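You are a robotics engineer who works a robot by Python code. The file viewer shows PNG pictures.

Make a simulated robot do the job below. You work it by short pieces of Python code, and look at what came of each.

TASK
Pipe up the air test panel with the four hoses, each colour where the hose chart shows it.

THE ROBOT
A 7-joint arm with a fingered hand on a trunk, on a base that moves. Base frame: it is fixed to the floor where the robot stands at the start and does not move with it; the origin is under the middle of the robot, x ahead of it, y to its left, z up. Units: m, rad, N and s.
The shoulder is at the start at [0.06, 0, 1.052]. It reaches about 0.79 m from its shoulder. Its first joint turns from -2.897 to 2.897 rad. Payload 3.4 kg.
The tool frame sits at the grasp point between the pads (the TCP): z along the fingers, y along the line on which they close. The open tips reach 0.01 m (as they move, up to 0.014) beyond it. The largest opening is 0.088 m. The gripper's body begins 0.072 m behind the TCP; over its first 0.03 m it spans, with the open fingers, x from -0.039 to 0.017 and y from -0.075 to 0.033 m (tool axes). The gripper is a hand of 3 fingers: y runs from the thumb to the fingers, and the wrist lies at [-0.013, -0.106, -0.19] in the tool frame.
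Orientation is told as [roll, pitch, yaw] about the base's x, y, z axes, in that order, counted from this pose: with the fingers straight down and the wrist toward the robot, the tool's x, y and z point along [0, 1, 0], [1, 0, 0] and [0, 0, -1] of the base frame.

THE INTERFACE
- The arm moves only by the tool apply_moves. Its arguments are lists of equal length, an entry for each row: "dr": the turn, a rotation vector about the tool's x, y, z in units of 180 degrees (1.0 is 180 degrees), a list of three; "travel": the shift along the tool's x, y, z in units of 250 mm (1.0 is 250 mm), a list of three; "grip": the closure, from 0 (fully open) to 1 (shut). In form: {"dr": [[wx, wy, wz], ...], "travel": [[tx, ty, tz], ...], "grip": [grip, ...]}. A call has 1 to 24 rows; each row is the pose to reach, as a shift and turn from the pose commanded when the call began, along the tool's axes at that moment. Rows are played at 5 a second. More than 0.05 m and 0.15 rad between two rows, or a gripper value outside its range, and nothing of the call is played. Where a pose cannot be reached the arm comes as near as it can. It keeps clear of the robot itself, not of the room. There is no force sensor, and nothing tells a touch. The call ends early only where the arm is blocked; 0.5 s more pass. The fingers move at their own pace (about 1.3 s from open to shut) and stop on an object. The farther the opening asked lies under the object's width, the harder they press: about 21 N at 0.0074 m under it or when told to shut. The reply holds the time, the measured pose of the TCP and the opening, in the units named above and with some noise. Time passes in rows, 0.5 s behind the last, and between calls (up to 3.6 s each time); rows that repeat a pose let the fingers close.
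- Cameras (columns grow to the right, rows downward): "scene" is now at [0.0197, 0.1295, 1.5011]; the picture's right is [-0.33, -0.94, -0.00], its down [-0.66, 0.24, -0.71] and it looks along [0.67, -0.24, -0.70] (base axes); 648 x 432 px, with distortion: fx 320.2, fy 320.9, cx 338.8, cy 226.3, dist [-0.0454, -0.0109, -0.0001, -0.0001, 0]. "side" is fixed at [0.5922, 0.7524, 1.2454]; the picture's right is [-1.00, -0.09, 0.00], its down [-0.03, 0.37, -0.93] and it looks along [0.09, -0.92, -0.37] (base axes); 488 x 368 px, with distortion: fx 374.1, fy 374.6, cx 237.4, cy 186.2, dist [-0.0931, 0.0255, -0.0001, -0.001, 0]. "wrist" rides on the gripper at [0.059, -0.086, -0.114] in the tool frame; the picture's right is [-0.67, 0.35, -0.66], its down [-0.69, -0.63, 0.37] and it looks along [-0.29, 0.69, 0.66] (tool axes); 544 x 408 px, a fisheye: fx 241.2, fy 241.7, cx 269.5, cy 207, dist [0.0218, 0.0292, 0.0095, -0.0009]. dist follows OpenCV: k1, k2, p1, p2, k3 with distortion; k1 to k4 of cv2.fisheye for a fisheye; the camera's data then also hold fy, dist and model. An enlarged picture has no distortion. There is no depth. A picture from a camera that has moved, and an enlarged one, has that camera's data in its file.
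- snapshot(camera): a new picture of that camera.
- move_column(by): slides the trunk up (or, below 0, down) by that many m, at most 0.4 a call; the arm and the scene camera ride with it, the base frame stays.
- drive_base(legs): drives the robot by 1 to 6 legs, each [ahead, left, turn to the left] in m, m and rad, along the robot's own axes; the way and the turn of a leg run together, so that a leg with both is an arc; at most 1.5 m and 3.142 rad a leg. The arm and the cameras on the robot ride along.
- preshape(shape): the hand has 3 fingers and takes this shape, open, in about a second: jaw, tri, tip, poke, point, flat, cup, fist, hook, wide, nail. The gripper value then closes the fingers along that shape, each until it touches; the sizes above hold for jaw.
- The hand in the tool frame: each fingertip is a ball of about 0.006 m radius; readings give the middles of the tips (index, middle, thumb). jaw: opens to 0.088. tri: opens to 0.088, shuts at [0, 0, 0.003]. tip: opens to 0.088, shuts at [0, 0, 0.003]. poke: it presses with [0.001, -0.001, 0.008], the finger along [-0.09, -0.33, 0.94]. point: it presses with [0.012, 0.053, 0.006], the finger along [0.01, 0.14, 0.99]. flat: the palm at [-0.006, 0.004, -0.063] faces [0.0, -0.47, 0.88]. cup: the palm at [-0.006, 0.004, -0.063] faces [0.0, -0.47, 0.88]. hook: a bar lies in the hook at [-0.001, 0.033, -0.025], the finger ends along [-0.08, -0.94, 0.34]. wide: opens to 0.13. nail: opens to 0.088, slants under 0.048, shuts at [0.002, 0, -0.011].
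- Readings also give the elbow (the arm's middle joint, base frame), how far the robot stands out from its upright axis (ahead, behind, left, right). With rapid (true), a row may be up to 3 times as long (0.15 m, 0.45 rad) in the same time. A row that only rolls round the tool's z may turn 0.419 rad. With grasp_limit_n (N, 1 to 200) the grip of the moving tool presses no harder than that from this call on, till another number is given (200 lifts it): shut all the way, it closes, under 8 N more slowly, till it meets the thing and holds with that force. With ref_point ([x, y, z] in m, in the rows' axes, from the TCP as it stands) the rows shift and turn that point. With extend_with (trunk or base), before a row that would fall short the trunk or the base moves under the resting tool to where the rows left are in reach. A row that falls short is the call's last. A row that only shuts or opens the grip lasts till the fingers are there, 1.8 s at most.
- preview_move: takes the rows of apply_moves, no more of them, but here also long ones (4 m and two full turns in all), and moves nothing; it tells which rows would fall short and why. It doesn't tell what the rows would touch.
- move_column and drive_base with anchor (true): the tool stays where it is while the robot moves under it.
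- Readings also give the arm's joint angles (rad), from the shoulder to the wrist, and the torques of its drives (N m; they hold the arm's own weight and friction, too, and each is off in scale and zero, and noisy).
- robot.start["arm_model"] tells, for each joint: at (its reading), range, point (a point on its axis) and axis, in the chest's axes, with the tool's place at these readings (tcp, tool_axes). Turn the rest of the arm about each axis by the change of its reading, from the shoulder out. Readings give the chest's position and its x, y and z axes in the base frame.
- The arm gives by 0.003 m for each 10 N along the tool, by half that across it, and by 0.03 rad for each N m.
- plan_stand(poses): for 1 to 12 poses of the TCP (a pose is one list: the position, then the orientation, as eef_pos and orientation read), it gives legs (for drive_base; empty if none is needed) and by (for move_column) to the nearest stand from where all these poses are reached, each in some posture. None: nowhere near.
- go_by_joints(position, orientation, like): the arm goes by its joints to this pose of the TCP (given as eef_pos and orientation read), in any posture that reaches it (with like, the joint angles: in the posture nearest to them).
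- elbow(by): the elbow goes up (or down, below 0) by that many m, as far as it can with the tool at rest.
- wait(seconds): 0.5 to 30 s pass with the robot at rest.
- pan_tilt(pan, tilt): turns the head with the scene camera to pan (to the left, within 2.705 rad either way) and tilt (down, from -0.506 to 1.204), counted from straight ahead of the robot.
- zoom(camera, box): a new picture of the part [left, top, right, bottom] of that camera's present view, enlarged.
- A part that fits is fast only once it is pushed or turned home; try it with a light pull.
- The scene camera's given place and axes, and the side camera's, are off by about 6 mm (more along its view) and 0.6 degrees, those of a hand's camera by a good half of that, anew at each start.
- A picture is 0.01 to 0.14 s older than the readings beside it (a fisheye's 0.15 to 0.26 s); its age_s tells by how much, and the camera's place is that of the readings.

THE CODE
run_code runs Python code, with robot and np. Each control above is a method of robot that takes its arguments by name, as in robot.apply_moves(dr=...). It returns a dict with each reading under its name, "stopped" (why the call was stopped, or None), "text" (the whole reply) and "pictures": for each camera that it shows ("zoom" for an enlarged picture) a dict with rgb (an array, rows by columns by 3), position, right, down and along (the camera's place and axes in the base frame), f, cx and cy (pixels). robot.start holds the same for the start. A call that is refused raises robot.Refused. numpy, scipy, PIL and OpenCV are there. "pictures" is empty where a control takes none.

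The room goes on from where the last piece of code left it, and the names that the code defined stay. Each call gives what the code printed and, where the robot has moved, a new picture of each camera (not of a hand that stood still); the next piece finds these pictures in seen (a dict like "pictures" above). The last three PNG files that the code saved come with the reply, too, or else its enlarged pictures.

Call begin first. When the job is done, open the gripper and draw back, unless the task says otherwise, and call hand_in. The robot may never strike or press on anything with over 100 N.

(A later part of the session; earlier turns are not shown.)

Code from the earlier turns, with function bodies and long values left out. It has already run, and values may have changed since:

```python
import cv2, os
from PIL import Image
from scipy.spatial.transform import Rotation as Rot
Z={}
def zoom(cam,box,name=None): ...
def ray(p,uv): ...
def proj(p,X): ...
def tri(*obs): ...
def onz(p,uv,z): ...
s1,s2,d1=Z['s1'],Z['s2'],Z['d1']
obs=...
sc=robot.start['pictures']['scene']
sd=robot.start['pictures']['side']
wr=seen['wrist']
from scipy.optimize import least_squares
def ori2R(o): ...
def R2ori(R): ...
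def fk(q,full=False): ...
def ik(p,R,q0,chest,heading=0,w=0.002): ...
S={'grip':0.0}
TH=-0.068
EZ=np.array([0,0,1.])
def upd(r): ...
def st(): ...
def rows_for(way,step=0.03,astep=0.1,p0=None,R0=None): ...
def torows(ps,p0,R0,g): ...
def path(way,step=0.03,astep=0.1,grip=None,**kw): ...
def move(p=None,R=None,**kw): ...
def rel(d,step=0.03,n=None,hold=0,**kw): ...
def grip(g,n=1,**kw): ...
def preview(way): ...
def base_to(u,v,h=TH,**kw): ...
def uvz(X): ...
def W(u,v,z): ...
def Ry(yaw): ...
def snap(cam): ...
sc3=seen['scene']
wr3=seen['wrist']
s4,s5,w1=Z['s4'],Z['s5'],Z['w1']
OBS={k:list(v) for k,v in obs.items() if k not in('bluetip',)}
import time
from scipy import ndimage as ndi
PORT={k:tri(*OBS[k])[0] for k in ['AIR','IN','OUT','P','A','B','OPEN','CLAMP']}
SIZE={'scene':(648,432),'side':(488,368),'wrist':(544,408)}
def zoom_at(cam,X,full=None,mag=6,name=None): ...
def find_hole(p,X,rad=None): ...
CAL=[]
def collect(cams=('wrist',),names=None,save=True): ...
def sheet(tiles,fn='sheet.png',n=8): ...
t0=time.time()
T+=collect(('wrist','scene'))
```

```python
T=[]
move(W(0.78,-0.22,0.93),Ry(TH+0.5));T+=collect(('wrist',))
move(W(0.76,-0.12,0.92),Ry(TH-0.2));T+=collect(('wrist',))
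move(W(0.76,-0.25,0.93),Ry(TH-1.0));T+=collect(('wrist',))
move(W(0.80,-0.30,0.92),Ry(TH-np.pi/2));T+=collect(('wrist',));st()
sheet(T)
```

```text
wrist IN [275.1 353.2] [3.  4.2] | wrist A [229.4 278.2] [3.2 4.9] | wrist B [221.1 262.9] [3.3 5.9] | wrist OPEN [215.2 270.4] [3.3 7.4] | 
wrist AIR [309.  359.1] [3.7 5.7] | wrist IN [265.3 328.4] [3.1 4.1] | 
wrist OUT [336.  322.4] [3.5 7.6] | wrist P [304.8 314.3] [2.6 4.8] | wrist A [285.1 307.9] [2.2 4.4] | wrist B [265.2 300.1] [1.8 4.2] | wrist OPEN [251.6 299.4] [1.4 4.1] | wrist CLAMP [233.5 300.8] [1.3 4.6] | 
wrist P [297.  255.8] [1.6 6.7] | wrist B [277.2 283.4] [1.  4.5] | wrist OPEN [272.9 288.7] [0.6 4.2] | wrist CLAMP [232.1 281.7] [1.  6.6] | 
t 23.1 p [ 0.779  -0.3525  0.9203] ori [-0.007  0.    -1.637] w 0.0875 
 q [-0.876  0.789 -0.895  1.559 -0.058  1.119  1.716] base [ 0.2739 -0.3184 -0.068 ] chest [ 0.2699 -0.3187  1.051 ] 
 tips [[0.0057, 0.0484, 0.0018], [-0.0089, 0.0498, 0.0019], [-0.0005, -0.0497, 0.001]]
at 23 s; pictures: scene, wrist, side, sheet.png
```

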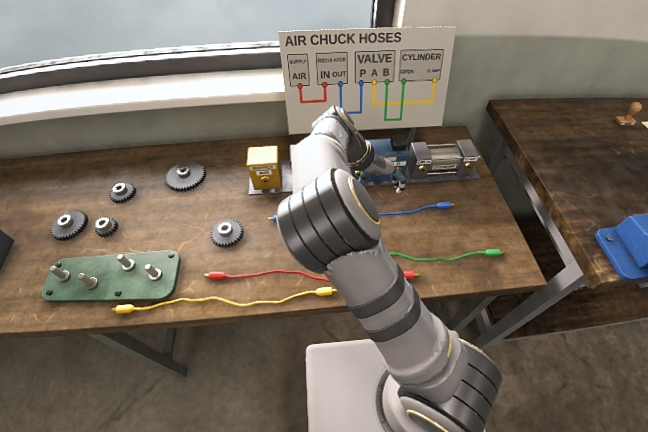

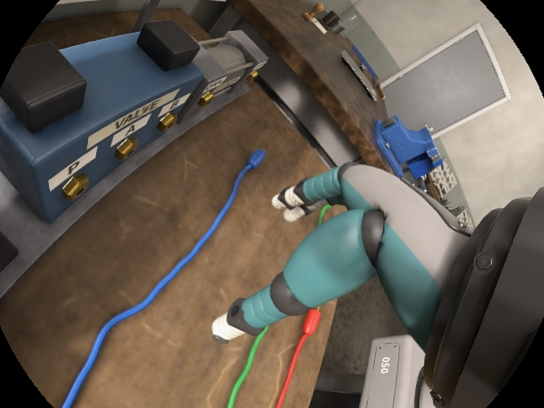

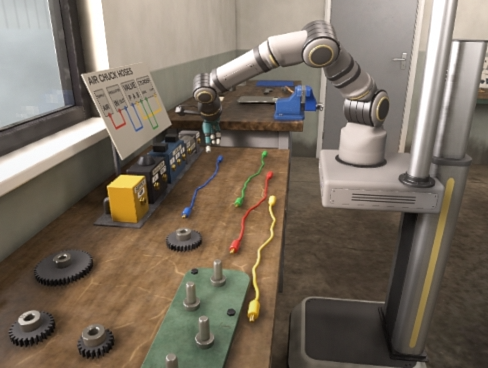

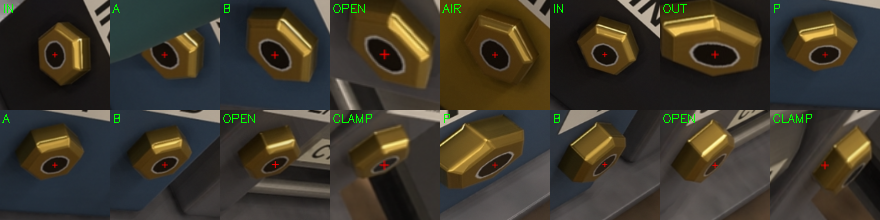

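```python
CAL=[c for c in CAL if not(c['cam']=='wrist' and c['name']=='CLAMP')]
sdf=snap('side')
zoom_at('side',PORT['IN']*0.6+PORT['AIR']*0.4,sdf,6,'d4')
zoom_at('side',PORT['B'],sdf,6,'d5')
def big(p,c,half,k=6,fn='big.png',marks=(),grid=10):
    im=p['rgb'];x0,y0=int(c[0]-half[0]),int(c[1]-half[1]);x0=max(x0,0);y0=max(y0,0)
    cr=im[y0:y0+2*half[1],x0:x0+2*half[0]]
    cr=cv2.resize(cr,None,fx=k,fy=k,interpolation=cv2.INTER_CUBIC).copy()
    for x in range((x0//grid+1)*grid,x0+2*half[0],grid):
        X=int((x-x0+.5)*k);cv2.line(cr,(X,0),(X,6),(0,255,255));cv2.putText(cr,str(x),(X-10,17),0,0.33,(0,255,255))
    for y in range((y0//grid+1)*grid,y0+2*half[1],grid):
        Y=int((y-y0+.5)*k);cv2.line(cr,(0,Y),(6,Y),(0,255,255));cv2.putText(cr,str(y),(8,Y+3),0,0.33,(0,255,255))
    for m in marks: cv2.drawMarker(cr,(int((m[0]-x0+.5)*k),int((m[1]-y0+.5)*k)),(255,0,255),0,9)
    if fn: Image.fromarray(cr).save(fn)
    return cr
```

```text
at 23 s; pictures: 103_zoom.png, 104_zoom.png
```

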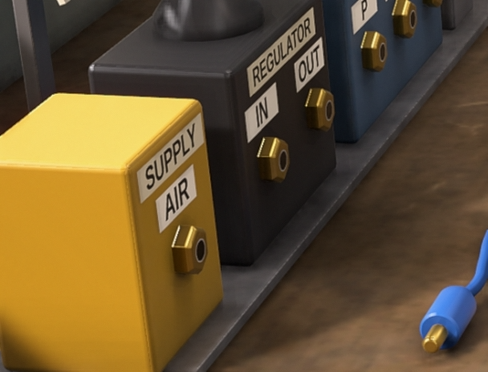

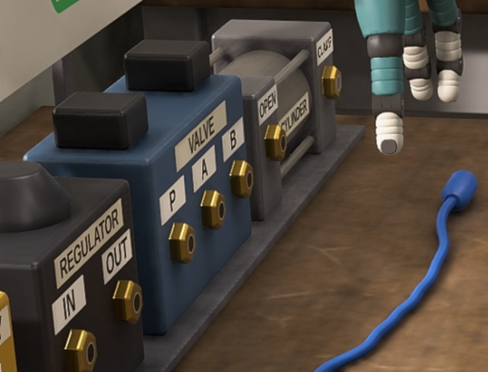

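```python
d4,d5=Z['d4'],Z['d5']
pk4={'AIR':(200.5,250.5),'IN':(283.5,160),'OUT':(329.5,110.5),'P':(382.5,52)}
pk5={'IN':(90.5,353.5),'OUT':(136,302),'P':(190,243.5),'A':(220.5,210.5),'B':(249.5,179.5),'OPEN':(283,143),'CLAMP':(338.5,82)}
tl=[big(d4,v,(20,20),4,None,[v],100) for v in pk4.values()]+[big(d5,v,(20,20),4,None,[v],100) for v in pk5.values()]
sheet(tl,n=6)
def strip(p): return {a:v for a,v in p.items() if a!='rgb'}
for k,uv in pk4.items(): CAL.append(dict(cam='side',name=k,p=strip(d4),uv=np.array(uv)))
for k,uv in pk5.items(): CAL.append(dict(cam='side',name=k,p=strip(d5),uv=np.array(uv)))
for k,o in OBS.items():
    if k=='corner': continue
    for p,uv in o:
        cam='scene' if any(p is x for x in (s1,s2,s4,s5)) else ('wrist' if p is w1 else None)
        if cam: CAL.append(dict(cam=cam,name=k,p=strip(p),uv=np.array(uv,float)))
CORR={c:np.zeros(6) for c in SIZE}
def corr(p,cam=None,c=None):
    c=CORR[cam or p['cam']] if c is None else c
    Rc=np.stack([p['right'],p['down'],p['along']],1);u_,_,vt=np.linalg.svd(Rc);Rc=u_@vt
    q=dict(p);q['position']=p['position']+Rc@c[:3];Rn=Rc@Rot.from_rotvec(c[3:]).as_matrix()
    q['right'],q['down'],q['along']=Rn.T
    return q
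def ba():
    names=sorted({c['name'] for c in CAL});cams=list(SIZE)
    x0=np.r_[np.concatenate([CORR[c] for c in cams]),np.concatenate([PORT[n] if n in PORT else LM[n] for n in names])]
    def f(x,det=False):
        C={c:x[6*i:6*i+6] for i,c in enumerate(cams)};L={n:x[18+3*i:21+3*i] for i,n in enumerate(names)};r=[]
        for c in CAL:
            o,d=ray(corr(c['p'],c=C[c['cam']]),c['uv']);e=L[c['name']]-o;dist=e@d;e=e-d*dist
            r.append(e*1000 if det else e/(0.0004+0.0015*dist*(1 if c['cam']!='side' else 0.1)))
        if det: return r
        pr=[np.r_[C[c][:3]/(0.006 if c!='wrist' else 0.0035),C[c][3:]/(0.0105 if c!='wrist' else 0.006)] for c in cams]
        return np.concatenate(r+pr)
    s=least_squares(f,x0,loss='soft_l1',f_scale=2,x_scale=0.001)
    for i,c in enumerate(cams): CORR[c]=s.x[6*i:6*i+6];print(c,CORR[c])
    for i,n in enumerate(names):
        (PORT if n in PORT else LM)[n]=s.x[18+3*i:21+3*i];print(n,s.x[18+3*i:21+3*i],uvz(s.x[18+3*i:21+3*i]))
    for c,e in zip(CAL,f(s.x,True)): print(c['cam'][:2],c['name'],round(np.linalg.norm(e),1),end='; ')
LM={}
ba()
```

```text
Traceback (most recent call last):
  File "code14", line 6, in <module>
    sheet(tl,n=6)
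    ~~~~~^^^^^^^^
  File "code11", line 55, in sheet
    Image.fromarray(np.vstack([np.hstack(tiles[i:i+n]) for i in range(0,len(tiles),n)])).save(fn)
                               ~~~~~~~~~^^^^^^^^^^^^^^
ValueError: all the input array dimensions except for the concatenation axis must match exactly, but along dimension 0, the array at index 0 has size 160 and the array at index 4 has size 156
at 23 s; pictures: none, as the robot has not moved
```

```python
sheet([cv2.resize(t,(160,160)) for t in tl],n=6)
def strip(p): return {a:v for a,v in p.items() if a!='rgb'}
for k,uv in pk4.items(): CAL.append(dict(cam='side',name=k,p=strip(d4),uv=np.array(uv)))
for k,uv in pk5.items(): CAL.append(dict(cam='side',name=k,p=strip(d5),uv=np.array(uv)))
for k,o in OBS.items():
    if k=='corner': continue
    for p,uv in o:
        cam='scene' if any(p is x for x in (s1,s2,s4,s5)) else ('wrist' if p is w1 else None)
        if cam: CAL.append(dict(cam=cam,name=k,p=strip(p),uv=np.array(uv,float)))
CORR={c:np.zeros(6) for c in SIZE}
def corr(p,cam=None,c=None):
    c=CORR[cam or p['cam']] if c is None else c
    Rc=np.stack([p['right'],p['down'],p['along']],1);u_,_,vt=np.linalg.svd(Rc);Rc=u_@vt
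    q=dict(p);q['position']=p['position']+Rc@c[:3];Rn=Rc@Rot.from_rotvec(c[3:]).as_matrix()
    q['right'],q['down'],q['along']=Rn.T
    return q
def ba():
    names=sorted({c['name'] for c in CAL});cams=list(SIZE)
    x0=np.r_[np.concatenate([CORR[c] for c in cams]),np.concatenate([PORT[n] if n in PORT else LM[n] for n in names])]
    def f(x,det=False):
        C={c:x[6*i:6*i+6] for i,c in enumerate(cams)};L={n:x[18+3*i:21+3*i] for i,n in enumerate(names)};r=[]
        for c in CAL:
            o,d=ray(corr(c['p'],c=C[c['cam']]),c['uv']);e=L[c['name']]-o;dist=e@d;e=e-d*dist
            r.append(e*1000 if det else e/(0.0004+0.0015*dist*(1 if c['cam']!='side' else 0.1)))
        if det: return r
        pr=[np.r_[C[c][:3]/(0.006 if c!='wrist' else 0.0035),C[c][3:]/(0.0105 if c!='wrist' else 0.006)] for c in cams]
        return np.concatenate(r+pr)
    s=least_squares(f,x0,loss='soft_l1',f_scale=2,x_scale=0.001)
    for i,c in enumerate(cams): CORR[c]=s.x[6*i:6*i+6];print(c,CORR[c])
    for i,n in enumerate(names):
        (PORT if n in PORT else LM)[n]=s.x[18+3*i:21+3*i];print(n,s.x[18+3*i:21+3*i],uvz(s.x[18+3*i:21+3*i]))
    for c,e in zip(CAL,f(s.x,True)): print(c['cam'][:2],c['name'],round(np.linalg.norm(e),1),end='; ')
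LM={}
ba()
```

```text
scene [-0.0007  0.0014 -0.0054 -0.0068  0.0105 -0.013 ]
side [-0.0006 -0.0007  0.0015 -0.0077 -0.0054  0.0003]
wrist [-0.0011 -0.0036  0.003  -0.0008  0.0073 -0.0043]
A [ 0.8924 -0.3896  0.8544] [ 0.9168 -0.328   0.8544]
AIR [ 0.9097 -0.0805  0.8538] [ 0.9131 -0.0185  0.8538]
B [ 0.8894 -0.4445  0.8547] [ 0.9175 -0.383   0.8547]
CLAMP [ 0.8773 -0.6517  0.8557] [ 0.9196 -0.5906  0.8557]
IN [ 0.9036 -0.1815  0.8544] [ 0.9138 -0.1197  0.8544]
OPEN [ 0.8854 -0.5171  0.8543] [ 0.9184 -0.4558  0.8543]
OUT [ 0.901  -0.2493  0.8536] [ 0.9159 -0.1875  0.8536]
P [ 0.8964 -0.336   0.8538] [ 0.9171 -0.2743  0.8538]
wr OUT 0.9; wr P 0.5; wr A 1.3; wr B 1.0; wr OPEN 0.3; sc AIR 0.8; sc IN 1.2; sc OUT 0.8; sc P 0.7; sc A 0.5; sc B 0.4; sc OPEN 0.3; wr IN 3.8; wr A 3.7; wr B 4.1; sc AIR 0.8; sc IN 1.2; sc OUT 0.8; sc P 0.7; sc B 0.4; sc OPEN 0.3; sc CLAMP 0.9; wr IN 2.0; wr A 1.8; wr B 2.4; wr OPEN 2.7; wr AIR 0.4; wr IN 0.5; wr OUT 0.1; wr P 0.8; wr A 0.6; wr B 1.0; wr OPEN 1.1; wr P 2.3; wr B 1.9; wr OPEN 1.3; si AIR 0.0; si IN 0.2; si OUT 0.4; si P 0.4; si IN 0.4; si OUT 0.2; si P 0.2; si A 0.4; si B 0.2; si OPEN 0.2; si CLAMP 0.1; sc AIR 0.5; sc AIR 0.7; sc IN 0.2; sc IN 1.0; sc OUT 1.3; sc OUT 0.8; wr OUT 1.1; sc P 0.9; sc P 0.7; wr P 1.6; sc A 0.4; sc A 0.4; wr A 0.3; sc B 0.6; sc B 0.2; wr B 1.0; sc OPEN 0.6; sc OPEN 0.4; wr OPEN 1.6; sc CLAMP 0.5; sc CLAMP 0.7; wr CLAMP 0.8;
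at 23 s; pictures: sheet.png
```

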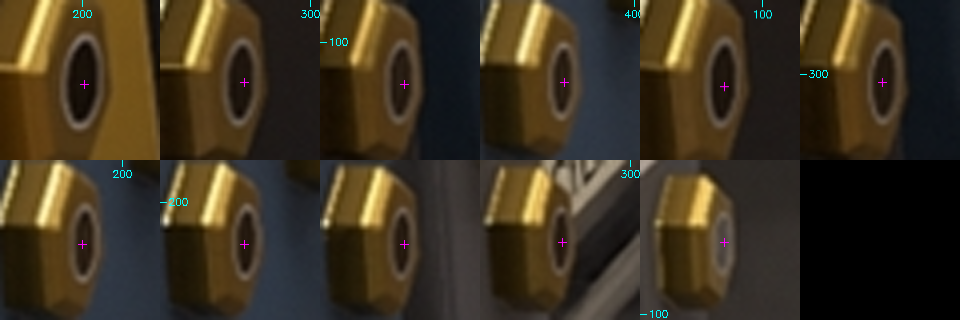

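```python
def wait(s=0.8): return upd(robot.wait(seconds=s))
CAL=[c for c in CAL if c['cam']!='wrist']
T=[]
wait();T+=collect(('wrist',),['P','B']);st()
move(W(0.78,-0.25,0.92),Ry(TH-0.9));wait();T+=collect(('wrist',),['OUT','P','A','B','OPEN'])
move(W(0.77,-0.12,0.91),Ry(TH-0.2));wait();T+=collect(('wrist',),['AIR','IN','OUT'])
move(W(0.78,-0.22,0.92),Ry(TH+0.5));wait();T+=collect(('wrist',),['AIR','IN','B','OPEN'])
move(W(0.78,-0.33,0.94),Ry(TH+np.pi/2));wait();T+=collect(('wrist',),['A','B','OPEN'])
move(W(0.78,-0.56,0.93),Ry(TH+0.1));wait();T+=collect(('wrist',),['P','A','B','OPEN','CLAMP'])
sheet(T);ba()
```

```text
wrist B [295.1 301.2] [1.1 4.8] | 
t 23.9 p [ 0.7792 -0.3524  0.9205] ori [-0.007  0.    -1.637] w 0.0875 
 q [-0.876  0.789 -0.895  1.557 -0.058  1.119  1.716] base [ 0.2739 -0.3184 -0.068 ] chest [ 0.2699 -0.3187  1.051 ] 
 tips [[0.0057, 0.0484, 0.0018], [-0.0089, 0.0498, 0.0019], [-0.0005, -0.0497, 0.001]]
wrist OUT [294.9 300.5] [3.5 7.2] | wrist P [285.1 298.4] [2.5 4.8] | wrist A [271.9 292.1] [2.  4.4] | wrist B [262.  287.8] [1.7 4.2] | wrist OPEN [252.2 292.1] [1.4 4.3] | 
wrist AIR [303.3 301.1] [4.2 6.3] | wrist IN [272.5 285.5] [3.2 4.4] | 
wrist AIR [294.2 308.8] [3.5 5.6] | wrist IN [277.  294.9] [3.1 4.4] | wrist B [232.2 246.1] [3.5 6.2] | wrist OPEN [230.7 272.3] [3.6 7.7] | 
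wrist A [250.9 260.1] [3.5 5.7] | wrist B [258.2 396.8] [4.1 7.8] | 
wrist A [314.9 326.2] [3.7 7.8] | wrist B [303.3 320. ] [3.5 6.1] | wrist OPEN [287.2 305.2] [3.4 5.1] | 
scene [ 0.0006  0.0009 -0.0039 -0.0066  0.0083 -0.0061]
side [-0.0056 -0.0012 -0.0013 -0.0113 -0.0025  0.01  ]
wrist [ 0.0012 -0.0012  0.0039  0.0009 -0.0007  0.0026]
A [ 0.8943 -0.391   0.8516] [ 0.9188 -0.3293  0.8516]
AIR [ 0.9136 -0.0815  0.8525] [ 0.9171 -0.0192  0.8525]
B [ 0.8904 -0.446   0.8519] [ 0.9187 -0.3844  0.8519]
CLAMP [ 0.877  -0.6529  0.852 ] [ 0.9193 -0.5919  0.852 ]
IN [ 0.9072 -0.1835  0.8522] [ 0.9176 -0.1214  0.8522]
OPEN [ 0.8859 -0.5178  0.8516] [ 0.919  -0.4564  0.8516]
OUT [ 0.903  -0.2488  0.8523] [ 0.9178 -0.1868  0.8523]
P [ 0.8976 -0.3359  0.8519] [ 0.9184 -0.2741  0.8519]
sc AIR 0.1; sc IN 0.3; sc OUT 0.4; sc P 0.2; sc A 0.0; sc B 0.4; sc OPEN 0.4; sc AIR 0.1; sc IN 0.4; sc OUT 0.4; sc P 0.1; sc B 0.5; sc OPEN 0.4; sc CLAMP 0.3; si AIR 0.1; si IN 0.2; si OUT 0.3; si P 0.1; si IN 0.3; si OUT 0.3; si P 0.2; si A 0.2; si B 0.1; si OPEN 0.0; si CLAMP 0.1; sc AIR 0.4; sc AIR 0.1; sc IN 0.7; sc IN 0.2; sc OUT 0.4; sc OUT 0.9; sc P 0.2; sc P 0.4; sc A 0.5; sc A 0.4; sc B 0.5; sc B 0.4; sc OPEN 0.5; sc OPEN 0.4; sc CLAMP 0.6; sc CLAMP 0.6; wr B 0.5; wr OUT 0.3; wr P 0.2; wr A 0.1; wr B 0.4; wr OPEN 0.0; wr AIR 0.2; wr IN 0.1; wr AIR 0.4; wr IN 0.4; wr B 0.1; wr OPEN 0.2; wr A 0.2; wr B 0.1; wr A 0.1; wr B 0.2; wr OPEN 0.2;
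at 41 s; pictures: scene, wrist, side, sheet.png
```

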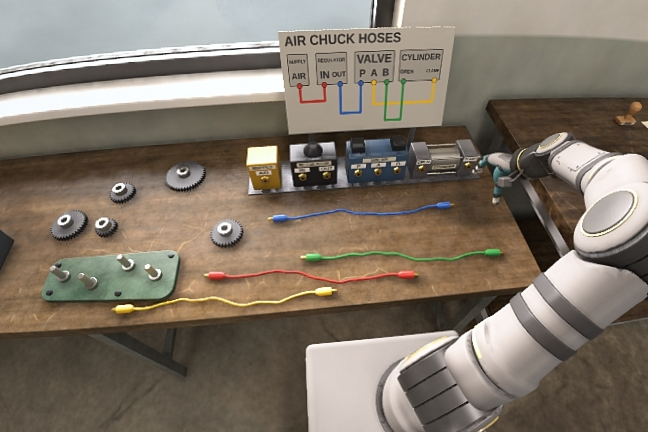

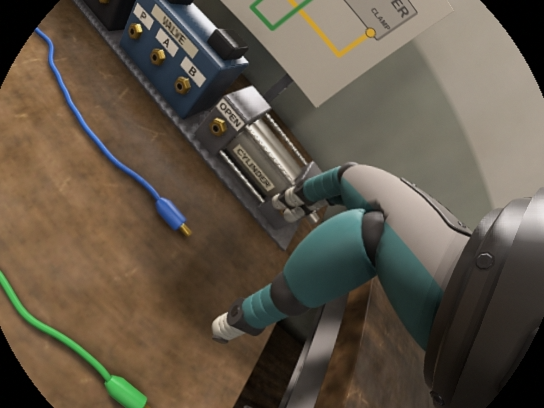

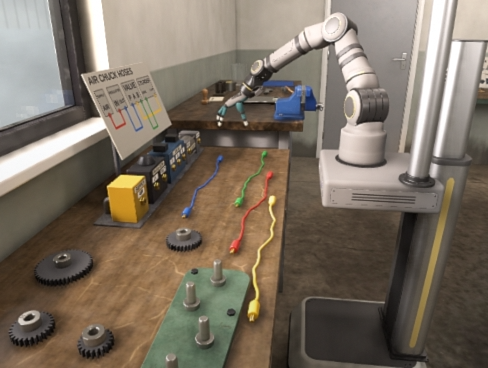

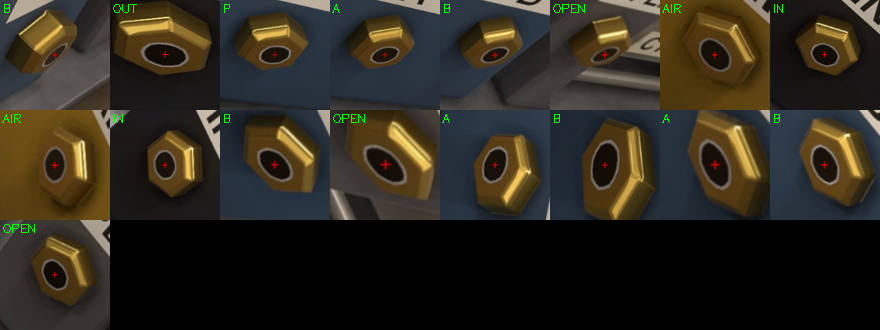

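```python
TH=-0.064
U=np.array([np.cos(TH),np.sin(TH),0]);V=np.array([-np.sin(TH),np.cos(TH),0])
for k in PORT: print(k,uvz(PORT[k]))
def csnap(cam):
    p=snap(cam);p['cam']=cam;return p
def cz(cam,X,mag=6,full=None):
    full=full or csnap(cam)
    return corr(zoom_at(cam,X,corr(full,cam),mag))
X,e=tri((corr(seen['wrist'],'wrist'),(172,215)),(corr(seen['scene'],'scene'),(444,205)),(corr(seen['side'],'side'),(220,158)));print(X,uvz(X),e)
a=cz('wrist',X,5);b=cz('scene',X);c=cz('side',X)
```

```text
AIR [ 0.917  -0.0229  0.8525]
IN [ 0.9171 -0.1251  0.8522]
OUT [ 0.917  -0.1905  0.8523]
P [ 0.9173 -0.2778  0.8519]
A [ 0.9174 -0.333   0.8516]
B [ 0.9171 -0.3881  0.8519]
OPEN [ 0.9172 -0.4601  0.8516]
CLAMP [ 0.9169 -0.5955  0.852 ]
[ 0.7848 -0.5554  0.814 ] [ 0.8187 -0.504   0.814 ] [0.0013 0.0012 0.0015]
at 41 s; pictures: 145_zoom.png, 147_zoom.png, 149_zoom.png
```

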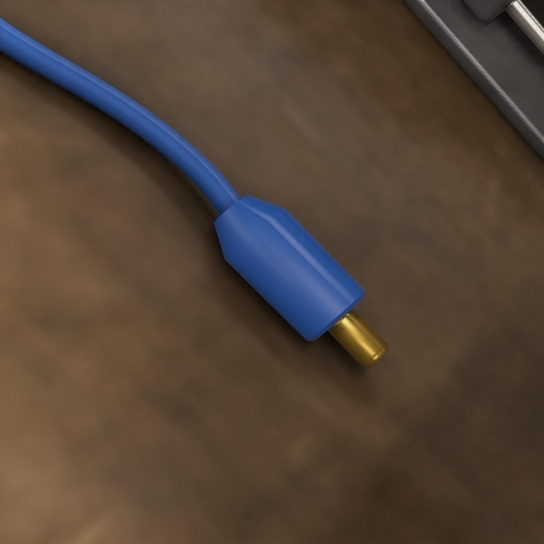

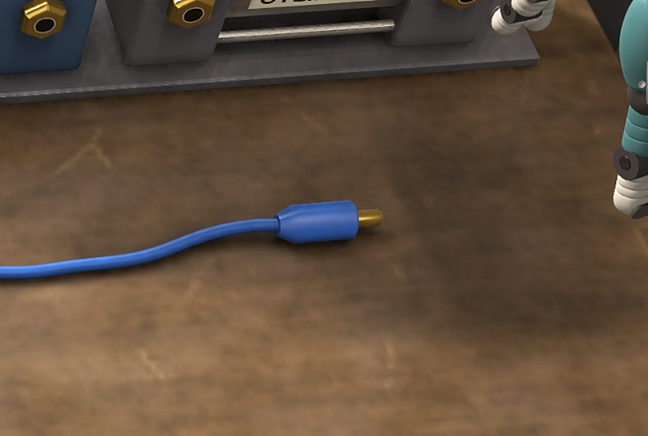

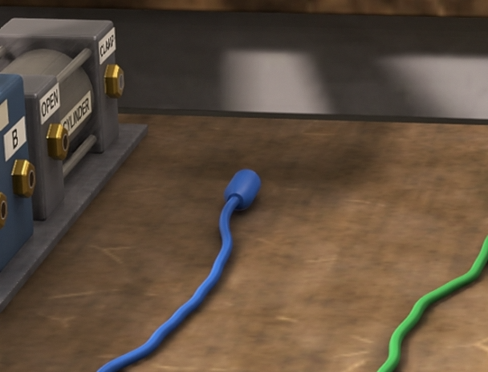

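```python
DIM=dict(rb=0.009,Lb=0.028,Lc=0.008,rc=0.005,rp=0.0038,Lp=0.013)
def cmask(rgb,col):
    hsv=cv2.cvtColor(cv2.GaussianBlur(rgb,(0,0),0.7),cv2.COLOR_RGB2HSV).astype(int);h,s,v=hsv[...,0],hsv[...,1],hsv[...,2]
    if col=='blue': m=(h>103)&(h<125)&(s>95)&(v>45)
    if col=='green': m=(h>45)&(h<78)&(s>80)&(v>40)
    if col=='red': m=((h<7)|(h>172))&(s>130)&(v>60)
    if col=='yellow': m=(h>=20)&(h<34)&(s>90)&(v>90)
    if col=='gold': m=(h>=19)&(h<34)&(s>110)&(v>45)
    m=ndi.binary_fill_holes(ndi.binary_closing(m,iterations=1))
    return ndi.binary_opening(m,iterations=1)
ANG=np.linspace(0,2*np.pi,40,endpoint=False)
def circ(c,d,r):
    a=np.cross(d,[0.01,0.02,1]);a/=np.linalg.norm(a);b=np.cross(d,a)
    return c+r*(np.outer(np.cos(ANG),a)+np.outer(np.sin(ANG),b))
def hulls(p,c,d,D=None):
    D=D or DIM
    B=np.vstack([circ(c,d,D['rb']-0.0004),circ(c-d*0.0005,d,D['rb']),circ(c-d*D['Lb'],d,D['rb']),circ(c-d*(D['Lb']+D['Lc']),d,D['rc'])])
    Pn=np.vstack([circ(c,d,D['rp']),circ(c+d*(D['Lp']-0.0008),d,D['rp']),circ(c+d*D['Lp'],d,D['rp']-0.0008)])
    out=[]
    for X in (B,Pn):
        uv=proj(p,X);i=cv2.convexHull(uv.astype(np.float32),returnPoints=False)[:,0];out.append(uv[i])
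    return out
def sdist(poly,pts):
    e=np.roll(poly,-1,0)-poly;L=np.linalg.norm(e,axis=1);k=L>1e-6;e=e[k]/L[k,None];pl=poly[k]
    n=np.stack([e[:,1],-e[:,0]],1)
    if ((pl.mean(0)-pl)*n).sum(1).mean()>0: n=-n
    return (pts@n.T-(pl*n).sum(1)).max(1)
def edges(m):
    a=np.argwhere(m[:,1:]!=m[:,:-1]);b=np.argwhere(m[1:]!=m[:-1])
    return np.vstack([a[:,::-1]+[.5,0],b[:,::-1]+[0,.5]])
def dirv(yaw,pit): return np.array([np.cos(yaw)*np.cos(pit),np.sin(yaw)*np.cos(pit),np.sin(pit)])
def fitplug(views,col,c0,d0,dims=False,prior=None,gates=(0.006,0.003,0.0015,0.0008),fn='fit.png',pin=True):
    x=np.r_[c0,np.arctan2(d0[1],d0[0]),np.arcsin(d0[2])];keys=list(DIM)
    if dims: x=np.r_[x,[DIM[k] for k in keys]]
    E=[(edges(cmask(p['rgb'],col)),edges(cmask(p['rgb'],'gold'))) for p in views]
    def unp(x): return x[:3],dirv(x[3],x[4]),(dict(zip(keys,x[5:])) if dims else DIM)
    for gate in gates:
        c,d,D=unp(x);sel=[]
        for p,(eb,eg) in zip(views,E):
            s=p['f']/((c-p['position'])@p['along']);hb,hp=hulls(p,c,d,D)
            kb=eb[(np.abs(sdist(hb,eb))<gate*s)&(sdist(hp,eb)>0.0005*s)] if len(eb) else eb
            kg=eg[(np.abs(sdist(hp,eg))<min(gate,0.003)*s)&(sdist(hb,eg)>0.0005*s)] if len(eg) and pin else eg[:0]
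            sb=max(1,len(kb)//150);sg=max(1,len(kg)//80)
            sel.append((kb[::sb],kg[::sg],s))
        def f(x):
            c,d,D=unp(x);r=[]
            for p,(kb,kg,s) in zip(views,sel):
                hb,hp=hulls(p,c,d,D)
                if len(kb): r.append(sdist(hb,kb)/s*1000)
                if len(kg): r.append(sdist(hp,kg)/s*1000)
            if prior: r.append(np.repeat(np.atleast_1d(prior(c,d)),20)/3)
            return np.concatenate(r)
        s_=least_squares(f,x,loss='cauchy',f_scale=gate*1000/3,x_scale=np.r_[[0.001]*3,0.03,0.03,[0.001]*(len(x)-5)],diff_step=None,max_nfev=30);x=s_.x
    c,d,D=unp(x)
    if fn: overlay(views,c,d,D,fn)
    return (c,d,D) if dims else (c,d)
def overlay(views,c,d,D=None,fn='fit.png',half=0.04,size=430,extra=()):
    tl=[]
    for p in views:
        s=p['f']/((c-p['position'])@p['along']);ce=proj(p,c-d*0.005);k=size/(2*half*s)
        M=np.array([[k,0,size/2-k*ce[0]],[0,k,size/2-k*ce[1]]])
        im=cv2.warpAffine(p['rgb'],M,(size,size),flags=cv2.INTER_CUBIC)
        for h in hulls(p,c,d,D): cv2.polylines(im,[((h@M[:,:2].T+M[:,2])*16).astype(np.int32)],True,(255,255,255),1,cv2.LINE_AA,4)
        for X in extra:
            h=np.atleast_2d(proj(p,X));cv2.polylines(im,[((h@M[:,:2].T+M[:,2])*16).astype(np.int32)],True,(255,0,255),1,cv2.LINE_AA,4)
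        tl.append(im)
    Image.fromarray(np.hstack(tl)).save(fn)
c0=tri((a,(338,318)),(b,(356,220)))[0];r0=tri((a,(230,210)),(b,(277,225)))[0];d0=(c0-r0)/np.linalg.norm(c0-r0)
print(c0,r0,np.linalg.norm(c0-r0))
cc,dd,D=fitplug([a,b,c],'blue',c0,d0,dims=True);print(cc,dd,D)
```

```text
[ 0.7823 -0.5707  0.813 ] [ 0.7868 -0.535   0.81  ] 0.0361045585507243
[ 0.7843 -0.5708  0.8106] [-0.055  -0.9984 -0.0112] {'rb': np.float64(0.00893483394826388), 'Lb': np.float64(0.028070639525169663), 'Lc': np.float64(0.01625020208649869), 'rc': np.float64(0.001230983121726345), 'rp': np.float64(0.0034698360889725602), 'Lp': np.float64(0.0138214597612885)}
at 41 s; pictures: fit.png
```

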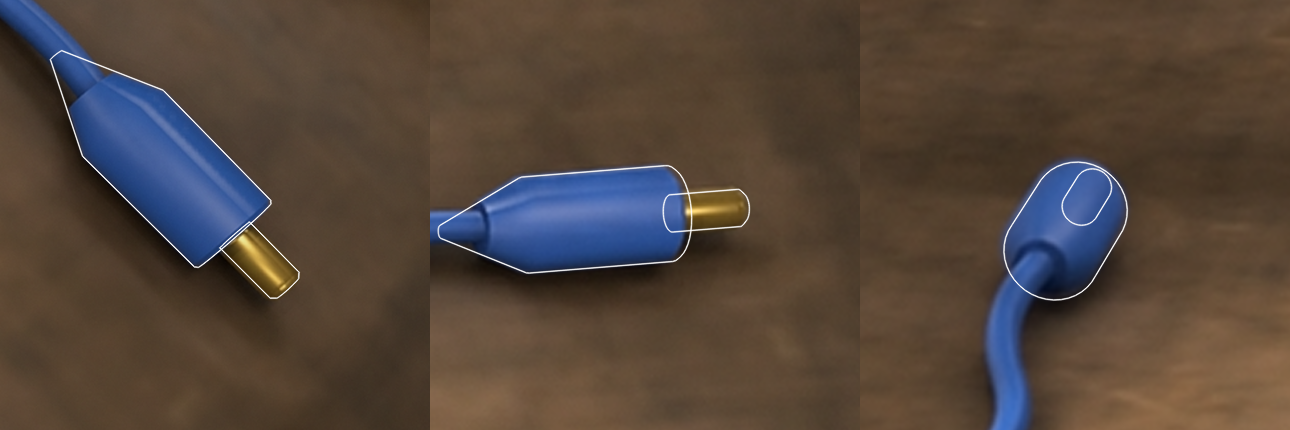

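```python
DIM=dict(rb=0.009,Lb=0.028,Lc=0.008,rc=0.005,rp=0.0035,Lp=0.014)
cc,dd=fitplug([a,b,c],'blue',cc,dd,fn=None);print(cc,dd)
move(W(0.80,-0.45,0.90),Ry(TH))
for g in (0.4,0.55,0.65,0.8):
    grip(g);wait(0.5);print(g,S['w'],S['tips'].tolist())
a1=cz('wrist',S['p']+[0,0,0.01],3);b1=cz('scene',S['p']+[0,0,0.02]);c1=cz('side',S['p']+[0,0,0.02])
```

```text
[ 0.7843 -0.5706  0.8107] [-0.0678 -0.9977  0.0071]
0.4 0.0521 [[0.005, 0.0321, 0.0046], [-0.009, 0.0335, 0.0024], [-0.0002, -0.0323, 0.0021]]
0.55 0.0394 [[0.0049, 0.0257, 0.0039], [-0.0087, 0.0257, 0.0031], [0.0003, -0.026, 0.0018]]
0.65 0.0321 [[0.0047, 0.0209, 0.0023], [-0.0092, 0.022, 0.0027], [-0.0009, -0.0225, 0.0009]]
0.8 0.0164 [[0.0052, 0.0151, 0.0037], [-0.0099, 0.0152, 0.0037], [-0.0009, -0.0165, 0.0027]]
at 49 s; pictures: scene, wrist, side, 160_zoom.png, 162_zoom.png, 164_zoom.png
```

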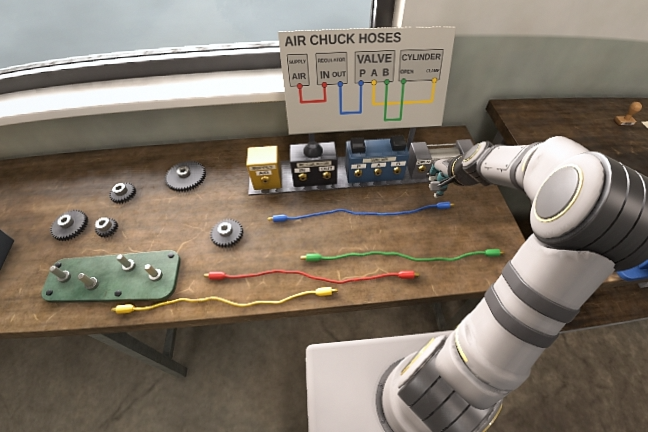

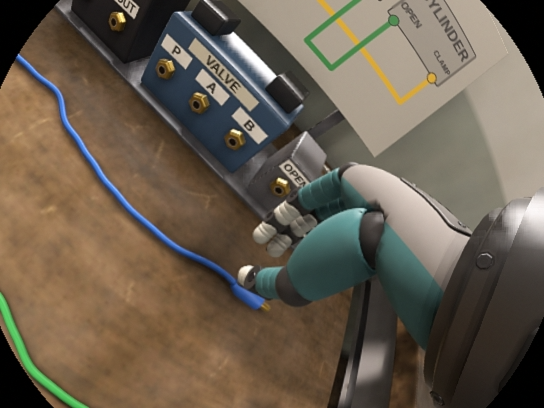

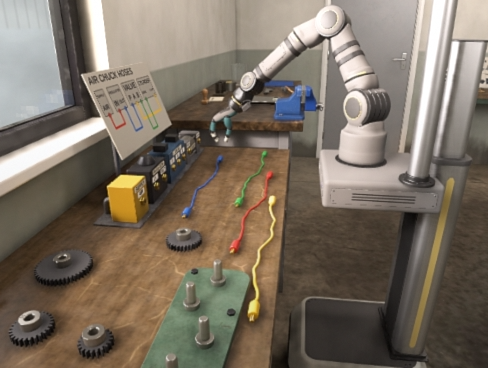

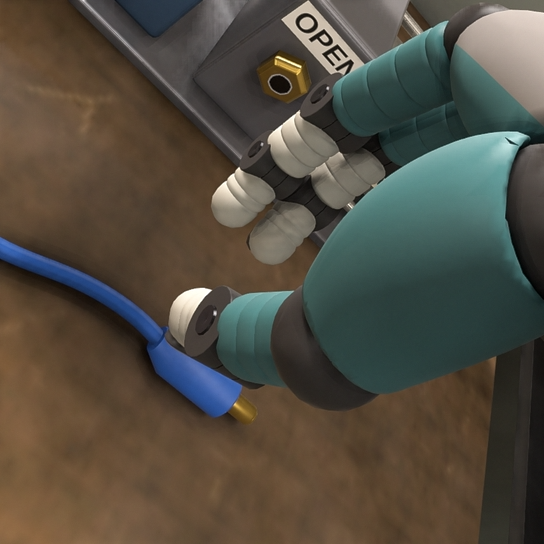

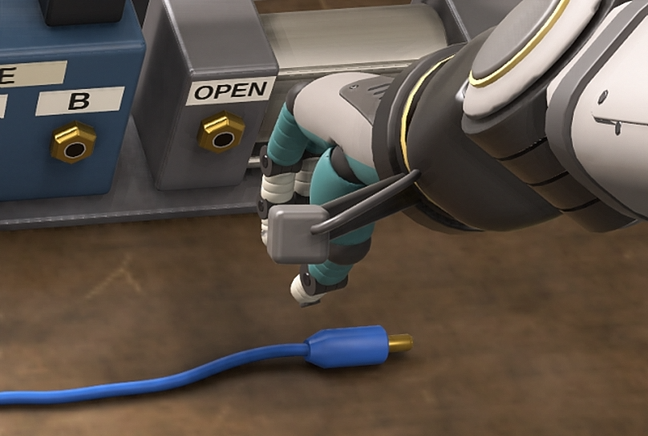

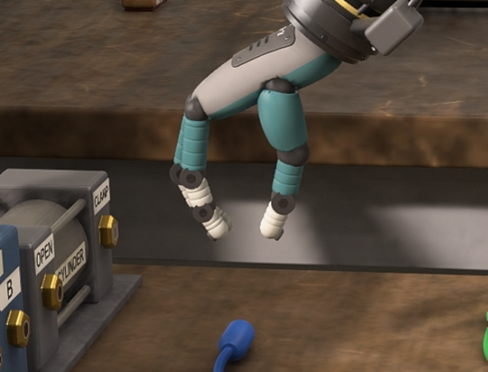

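```python
def Rx(xd):
    x=np.array([xd[0],xd[1],0.]);x/=np.linalg.norm(x);z=-EZ;return np.stack([x,np.cross(z,x),z],1)
ZAX=0.8107
def grasp_pose(c,d,sgn,dz=-0.0005):
    # sgn=-1: pin along tool -x ; +1: pin along +x
    R=Rx(sgn*np.array(d));off=0.0185 if sgn<0 else 0.0135
    dh=np.array([d[0],d[1],0]);dh/=np.linalg.norm(dh)
    p=c-dh*off;p[2]=c[2]-d[2]*off+0.003+dz
    return p,R
def settle(p,R=None,n=3,tol=0.0004):
    for i in range(n):
        wait(0.5)
        e=np.linalg.norm(S['p']-p);ea=0 if R is None else Rot.from_matrix(S['R'].T@R).magnitude()
        if e<tol and ea<0.006: break
        if e>0.01: print('far',e);break
        move(p,R)
    else: wait(0.5)
def look(col,c,d,cams=('wrist','scene','side'),**kw):
    vs=[cz(cam,c-d*0.005,6 if cam!='wrist' else kw.pop('wmag',3.5)) for cam in cams]
    S['views']=vs
    return fitplug(vs,col,c,d,**kw)
grip(0.5)
gp,gR=grasp_pose(cc,dd,-1)
move(gp+[0,0,0.035],gR);settle(gp+[0,0,0.035],gR);st()
cc,dd=look('blue',cc,dd);print(cc,dd)
```

```text
t 55.5 p [ 0.7845 -0.5517  0.8471] ori [ 0.004 -0.006 -0.076] w 0.0409 
 q [ 0.934  0.709  0.511  1.751  0.192  0.202 -0.799] base [ 0.2739 -0.3184 -0.068 ] chest [ 0.2699 -0.3174  1.0512] 
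 tips [[0.0048, 0.0272, 0.0044], [-0.009, 0.0269, 0.0039], [-0.0002, -0.0286, 0.003]]
[ 0.7844 -0.5698  0.8104] [-0.0331 -0.9982 -0.0506]
at 56 s; pictures: scene, wrist, side, fit.png
```

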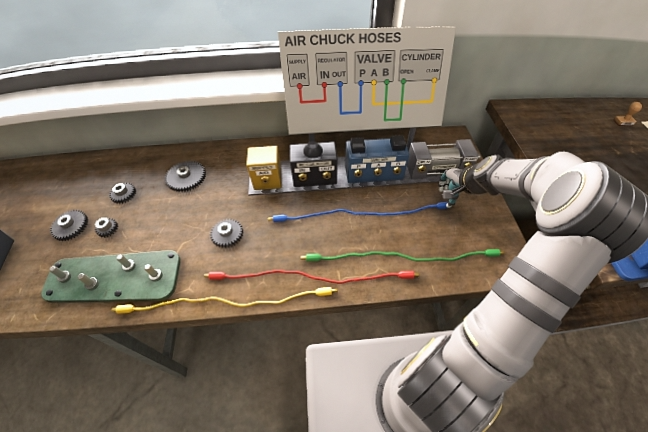

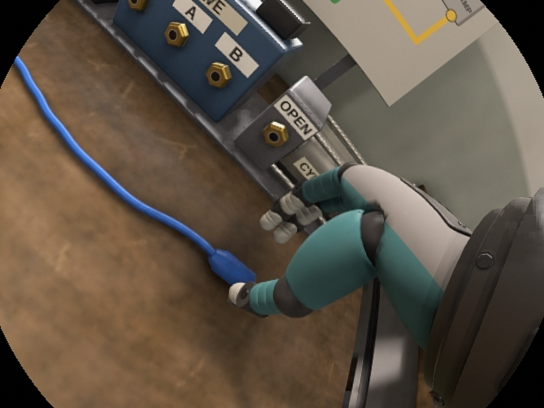

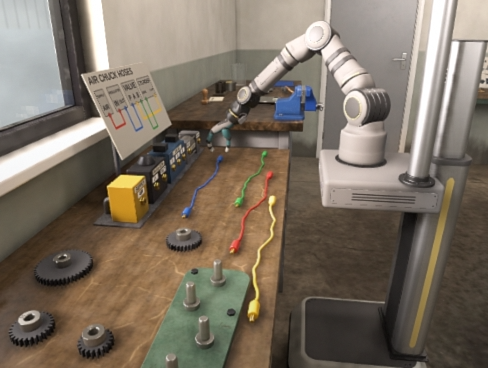

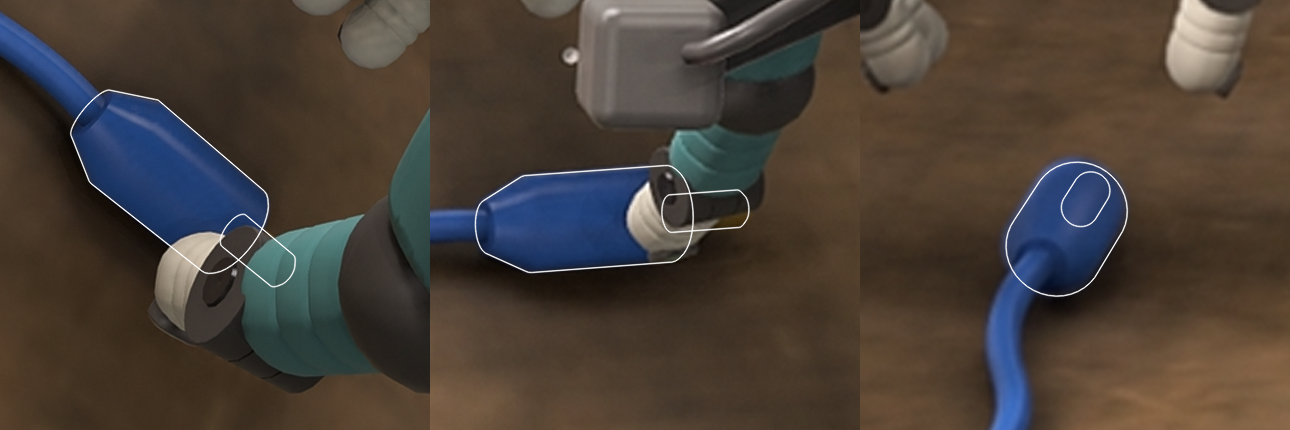

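```python
cc=np.array([0.7843,-0.5702,0.8107]);dd=np.array([-0.055,-0.9985,0])
gp,gR=grasp_pose(cc,dd,-1,dz=0)
move(gp,gR,step=0.008);settle(gp,gR,n=2);st();print(S['tau'])
grip(0.72);grip(1.0);wait(0.8);st();print(S['tau'])
rel([0,0,0.03],step=0.008);wait();st()
def inhand(c,d): return S['R'].T@(c-S['p']),S['R'].T@d
def fromhand(h): return S['p']+S['R']@h[0],S['R']@h[1]
H=(np.array([-0.0185,0,0.003]),np.array([-1.,0,0]))
c_,d_=look('blue',*fromhand(H));print(inhand(c_,d_))
```

```text
t 59.5 p [ 0.7853 -0.5523  0.8131] ori [-0.004 -0.001 -0.053] w 0.0409 
 q [ 0.937  0.808  0.515  1.726  0.164  0.152 -0.841] base [ 0.2739 -0.3184 -0.068 ] chest [ 0.2699 -0.3174  1.0512] 
 tips [[0.0048, 0.0272, 0.0044], [-0.009, 0.0269, 0.0039], [-0.0002, -0.0286, 0.003]]
[  0.24 -10.45   3.08  -3.62   0.01  -0.36   0.05]
t 62.6 p [ 0.785  -0.5527  0.8148] ori [-0.004 -0.001 -0.053] w 0.0093 
 q [ 0.935  0.806  0.513  1.726  0.164  0.152 -0.84 ] base [ 0.2739 -0.3184 -0.068 ] chest [ 0.2697 -0.3174  1.0513] 
 tips [[0.0093, 0.0085, 0.0033], [-0.0102, 0.0128, 0.0025], [0.0001, -0.0127, 0.0025]]
[ 0.25 -9.37  3.02 -2.49 -0.03  0.26  0.04]
t 64.6 p [ 0.7859 -0.5522  0.8435] ori [-0.004 -0.001 -0.053] w 0.0083 
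 q [ 0.935  0.723  0.517  1.74   0.176  0.211 -0.81 ] base [ 0.2739 -0.3184 -0.068 ] chest [ 0.2699 -0.3174  1.0512] 
 tips [[0.0049, 0.0097, 0.0042], [-0.0089, 0.0103, 0.0039], [0.0019, -0.0121, 0.0021]]
(array([-0.0165, -0.0028,  0.0052]), array([-0.9982, -0.0607, -0.0013]))
at 65 s; pictures: scene, wrist, side, fit.png
```

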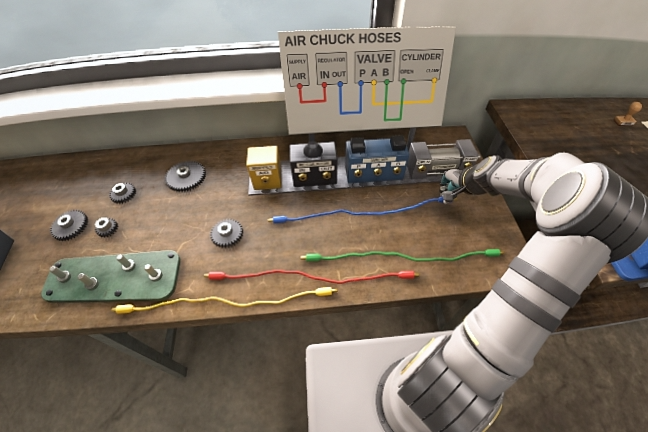

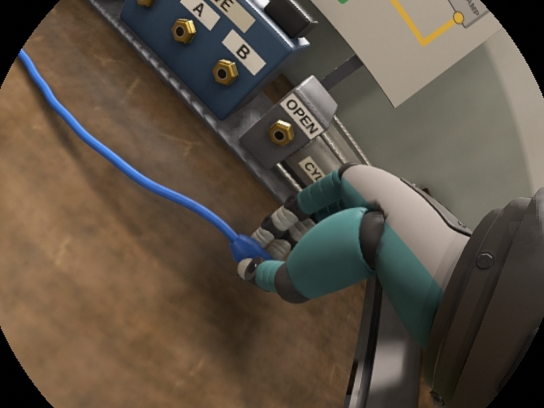

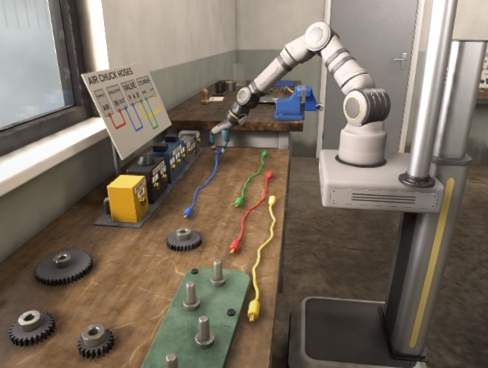

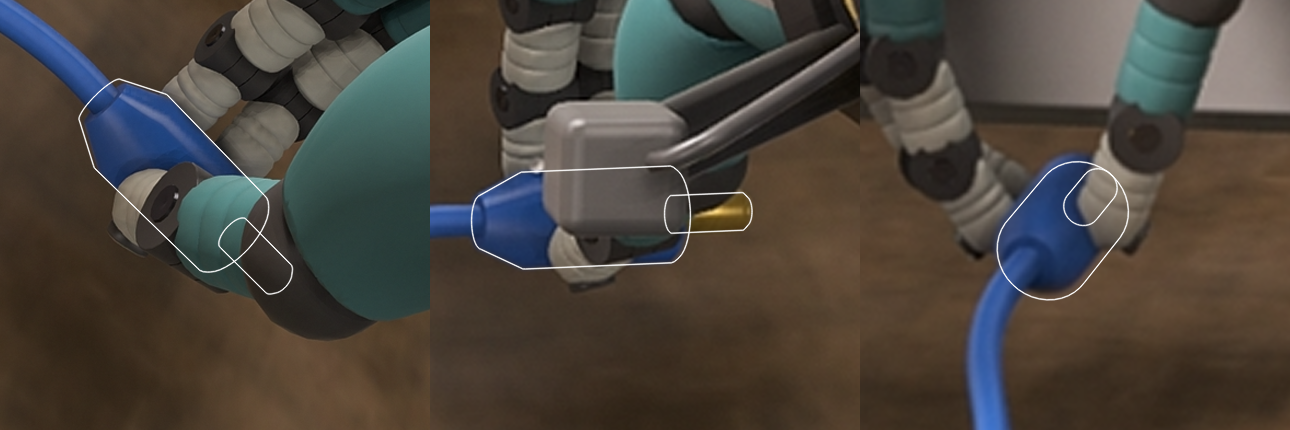

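```python
H=(np.array([-0.0165,-0.001,0.003]),np.array([-1.,0,0]))
RP=Ry(TH+np.pi/2);RM=Ry(TH-np.pi/2)
def tcp_for(c,R,H): return c-R@H[0]
tgt=tcp_for(PORT['P']-U*(0.014+0.03),RP,H)
path([(W(0.79,-0.45,0.875),Ry(TH+0.3)),(W(0.77,-0.34,0.875),Ry(TH+1.2)),(W(0.80,-0.28,0.865),RP),(tgt,RP)],step=0.02,astep=0.08);settle(tgt,RP);st()
c_,d_=look('blue',*fromhand(H));print(inhand(c_,d_))
```

```text
t 73.6 p [ 0.8376 -0.3316  0.8545] ori [-0.001  0.002  1.506] w 0.0088 
 q [ 0.59   1.196  0.895  1.066 -0.188  1.176 -1.616] base [ 0.2739 -0.3184 -0.068 ] chest [ 0.2694 -0.3175  1.0529] 
 tips [[0.0031, 0.0088, 0.0029], [-0.0087, 0.0107, 0.0029], [-0.0013, -0.011, 0.0022]]
(array([-0.0226,  0.0012,  0.005 ]), array([-0.9982,  0.0545, -0.0238]))
at 74 s; pictures: scene, wrist, side, fit.png
```

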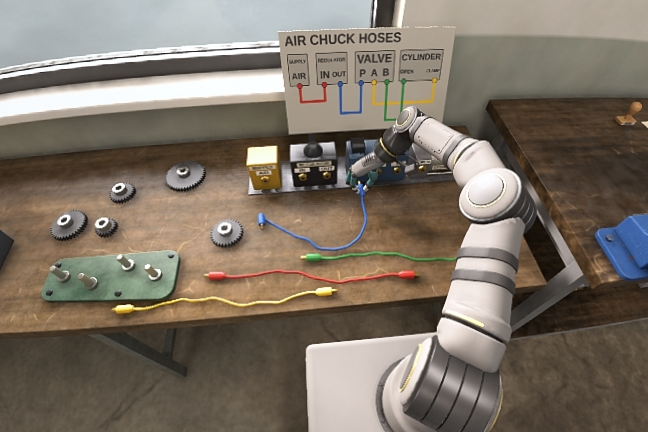

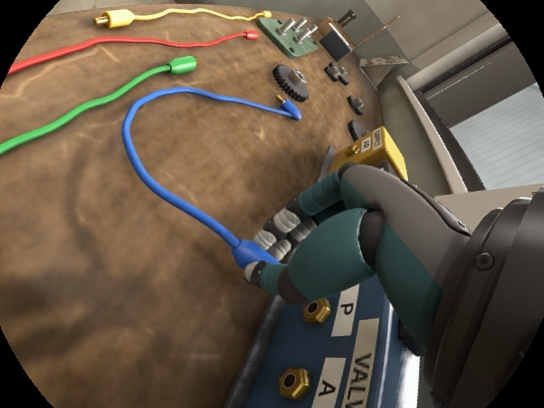

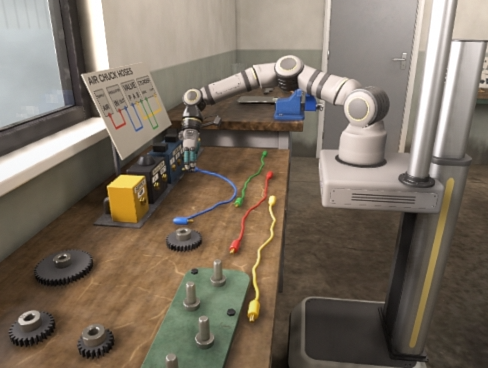

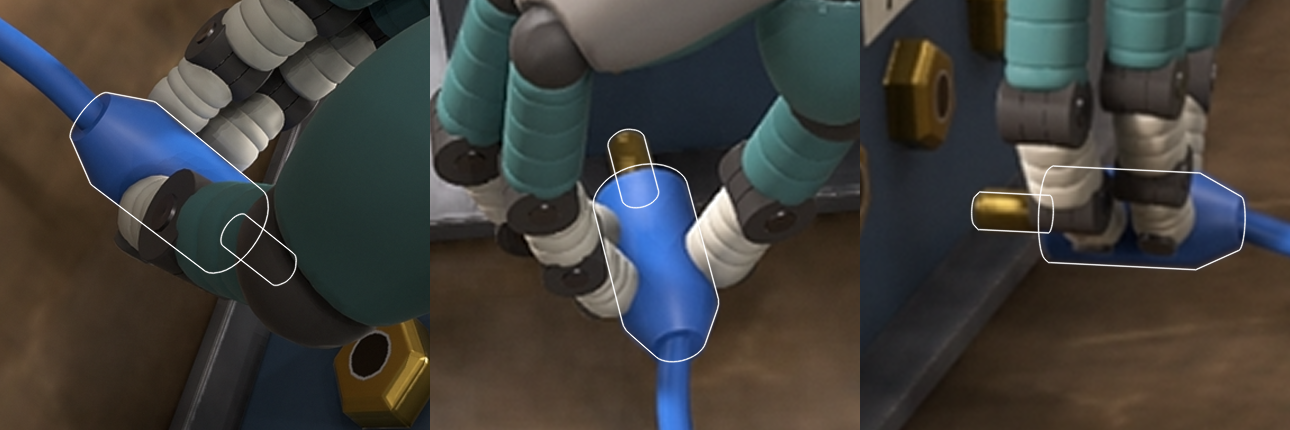

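```python
def rot_between(a,b):
    ax=np.cross(a,b);s=np.linalg.norm(ax)
    return np.eye(3) if s<1e-9 else Rot.from_rotvec(ax/s*np.arctan2(s,a@b)).as_matrix()
def aim(port,gap,H,Rn):
    R=rot_between(Rn@H[1],U)@Rn
    return PORT[port]-U*(DIM['Lp']+gap)-R@H[0],R
def report(port,c,d):
    tip=c+d*DIM['Lp'];e=uvz(tip-PORT[port])*1000;du=uvz(d)
    print('tip-port (u,v,z) mm',e.round(2),'dir yaw,pitch deg',np.degrees([np.arctan2(du[1],du[0]),np.arcsin(du[2])]).round(1),'inhand',*inhand(c,d),'w',S['w'],'t',S['r']['t'])
    return e
def check(col,port,H,**kw):
    c,d=look(col,*fromhand(H),fn=None,**kw)
    overlay(S['views'],c,d,extra=[circ(PORT[port],U,0.004)],half=0.032)
    report(port,c,d);return inhand(c,d)
H=inhand(c_,d_)
p,R=aim('P',0.010,H,RP);move(p,R,step=0.008);settle(p,R);st()
H=check('blue','P',H)
wait(2)
H=check('blue','P',H)
```

```text
t 78.2 p [ 0.8517 -0.3332  0.8588] ori [0.016 0.001 1.455] w 0.0097 
 q [ 0.548  1.222  0.88   0.97  -0.182  1.206 -1.574] base [ 0.2739 -0.3184 -0.068 ] chest [ 0.2695 -0.3175  1.0529] 
 tips [[0.0022, 0.0088, 0.0022], [-0.0087, 0.0099, 0.0025], [-0.0007, -0.012, 0.0017]]
tip-port (u,v,z) mm [-11.95  -2.99   4.27] dir yaw,pitch deg [-2.8  4.1] inhand [-0.0203 -0.001   0.0033] [-0.9962  0.0034 -0.0875] w 0.0097 t 78.2
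tip-port (u,v,z) mm [-11.89  -3.02   3.61] dir yaw,pitch deg [-2.8  3.1] inhand [-0.0203 -0.001   0.0036] [-0.9976  0.0021 -0.0694] w 0.0097 t 80.2
at 80 s; pictures: scene, wrist, side, fit.png
```

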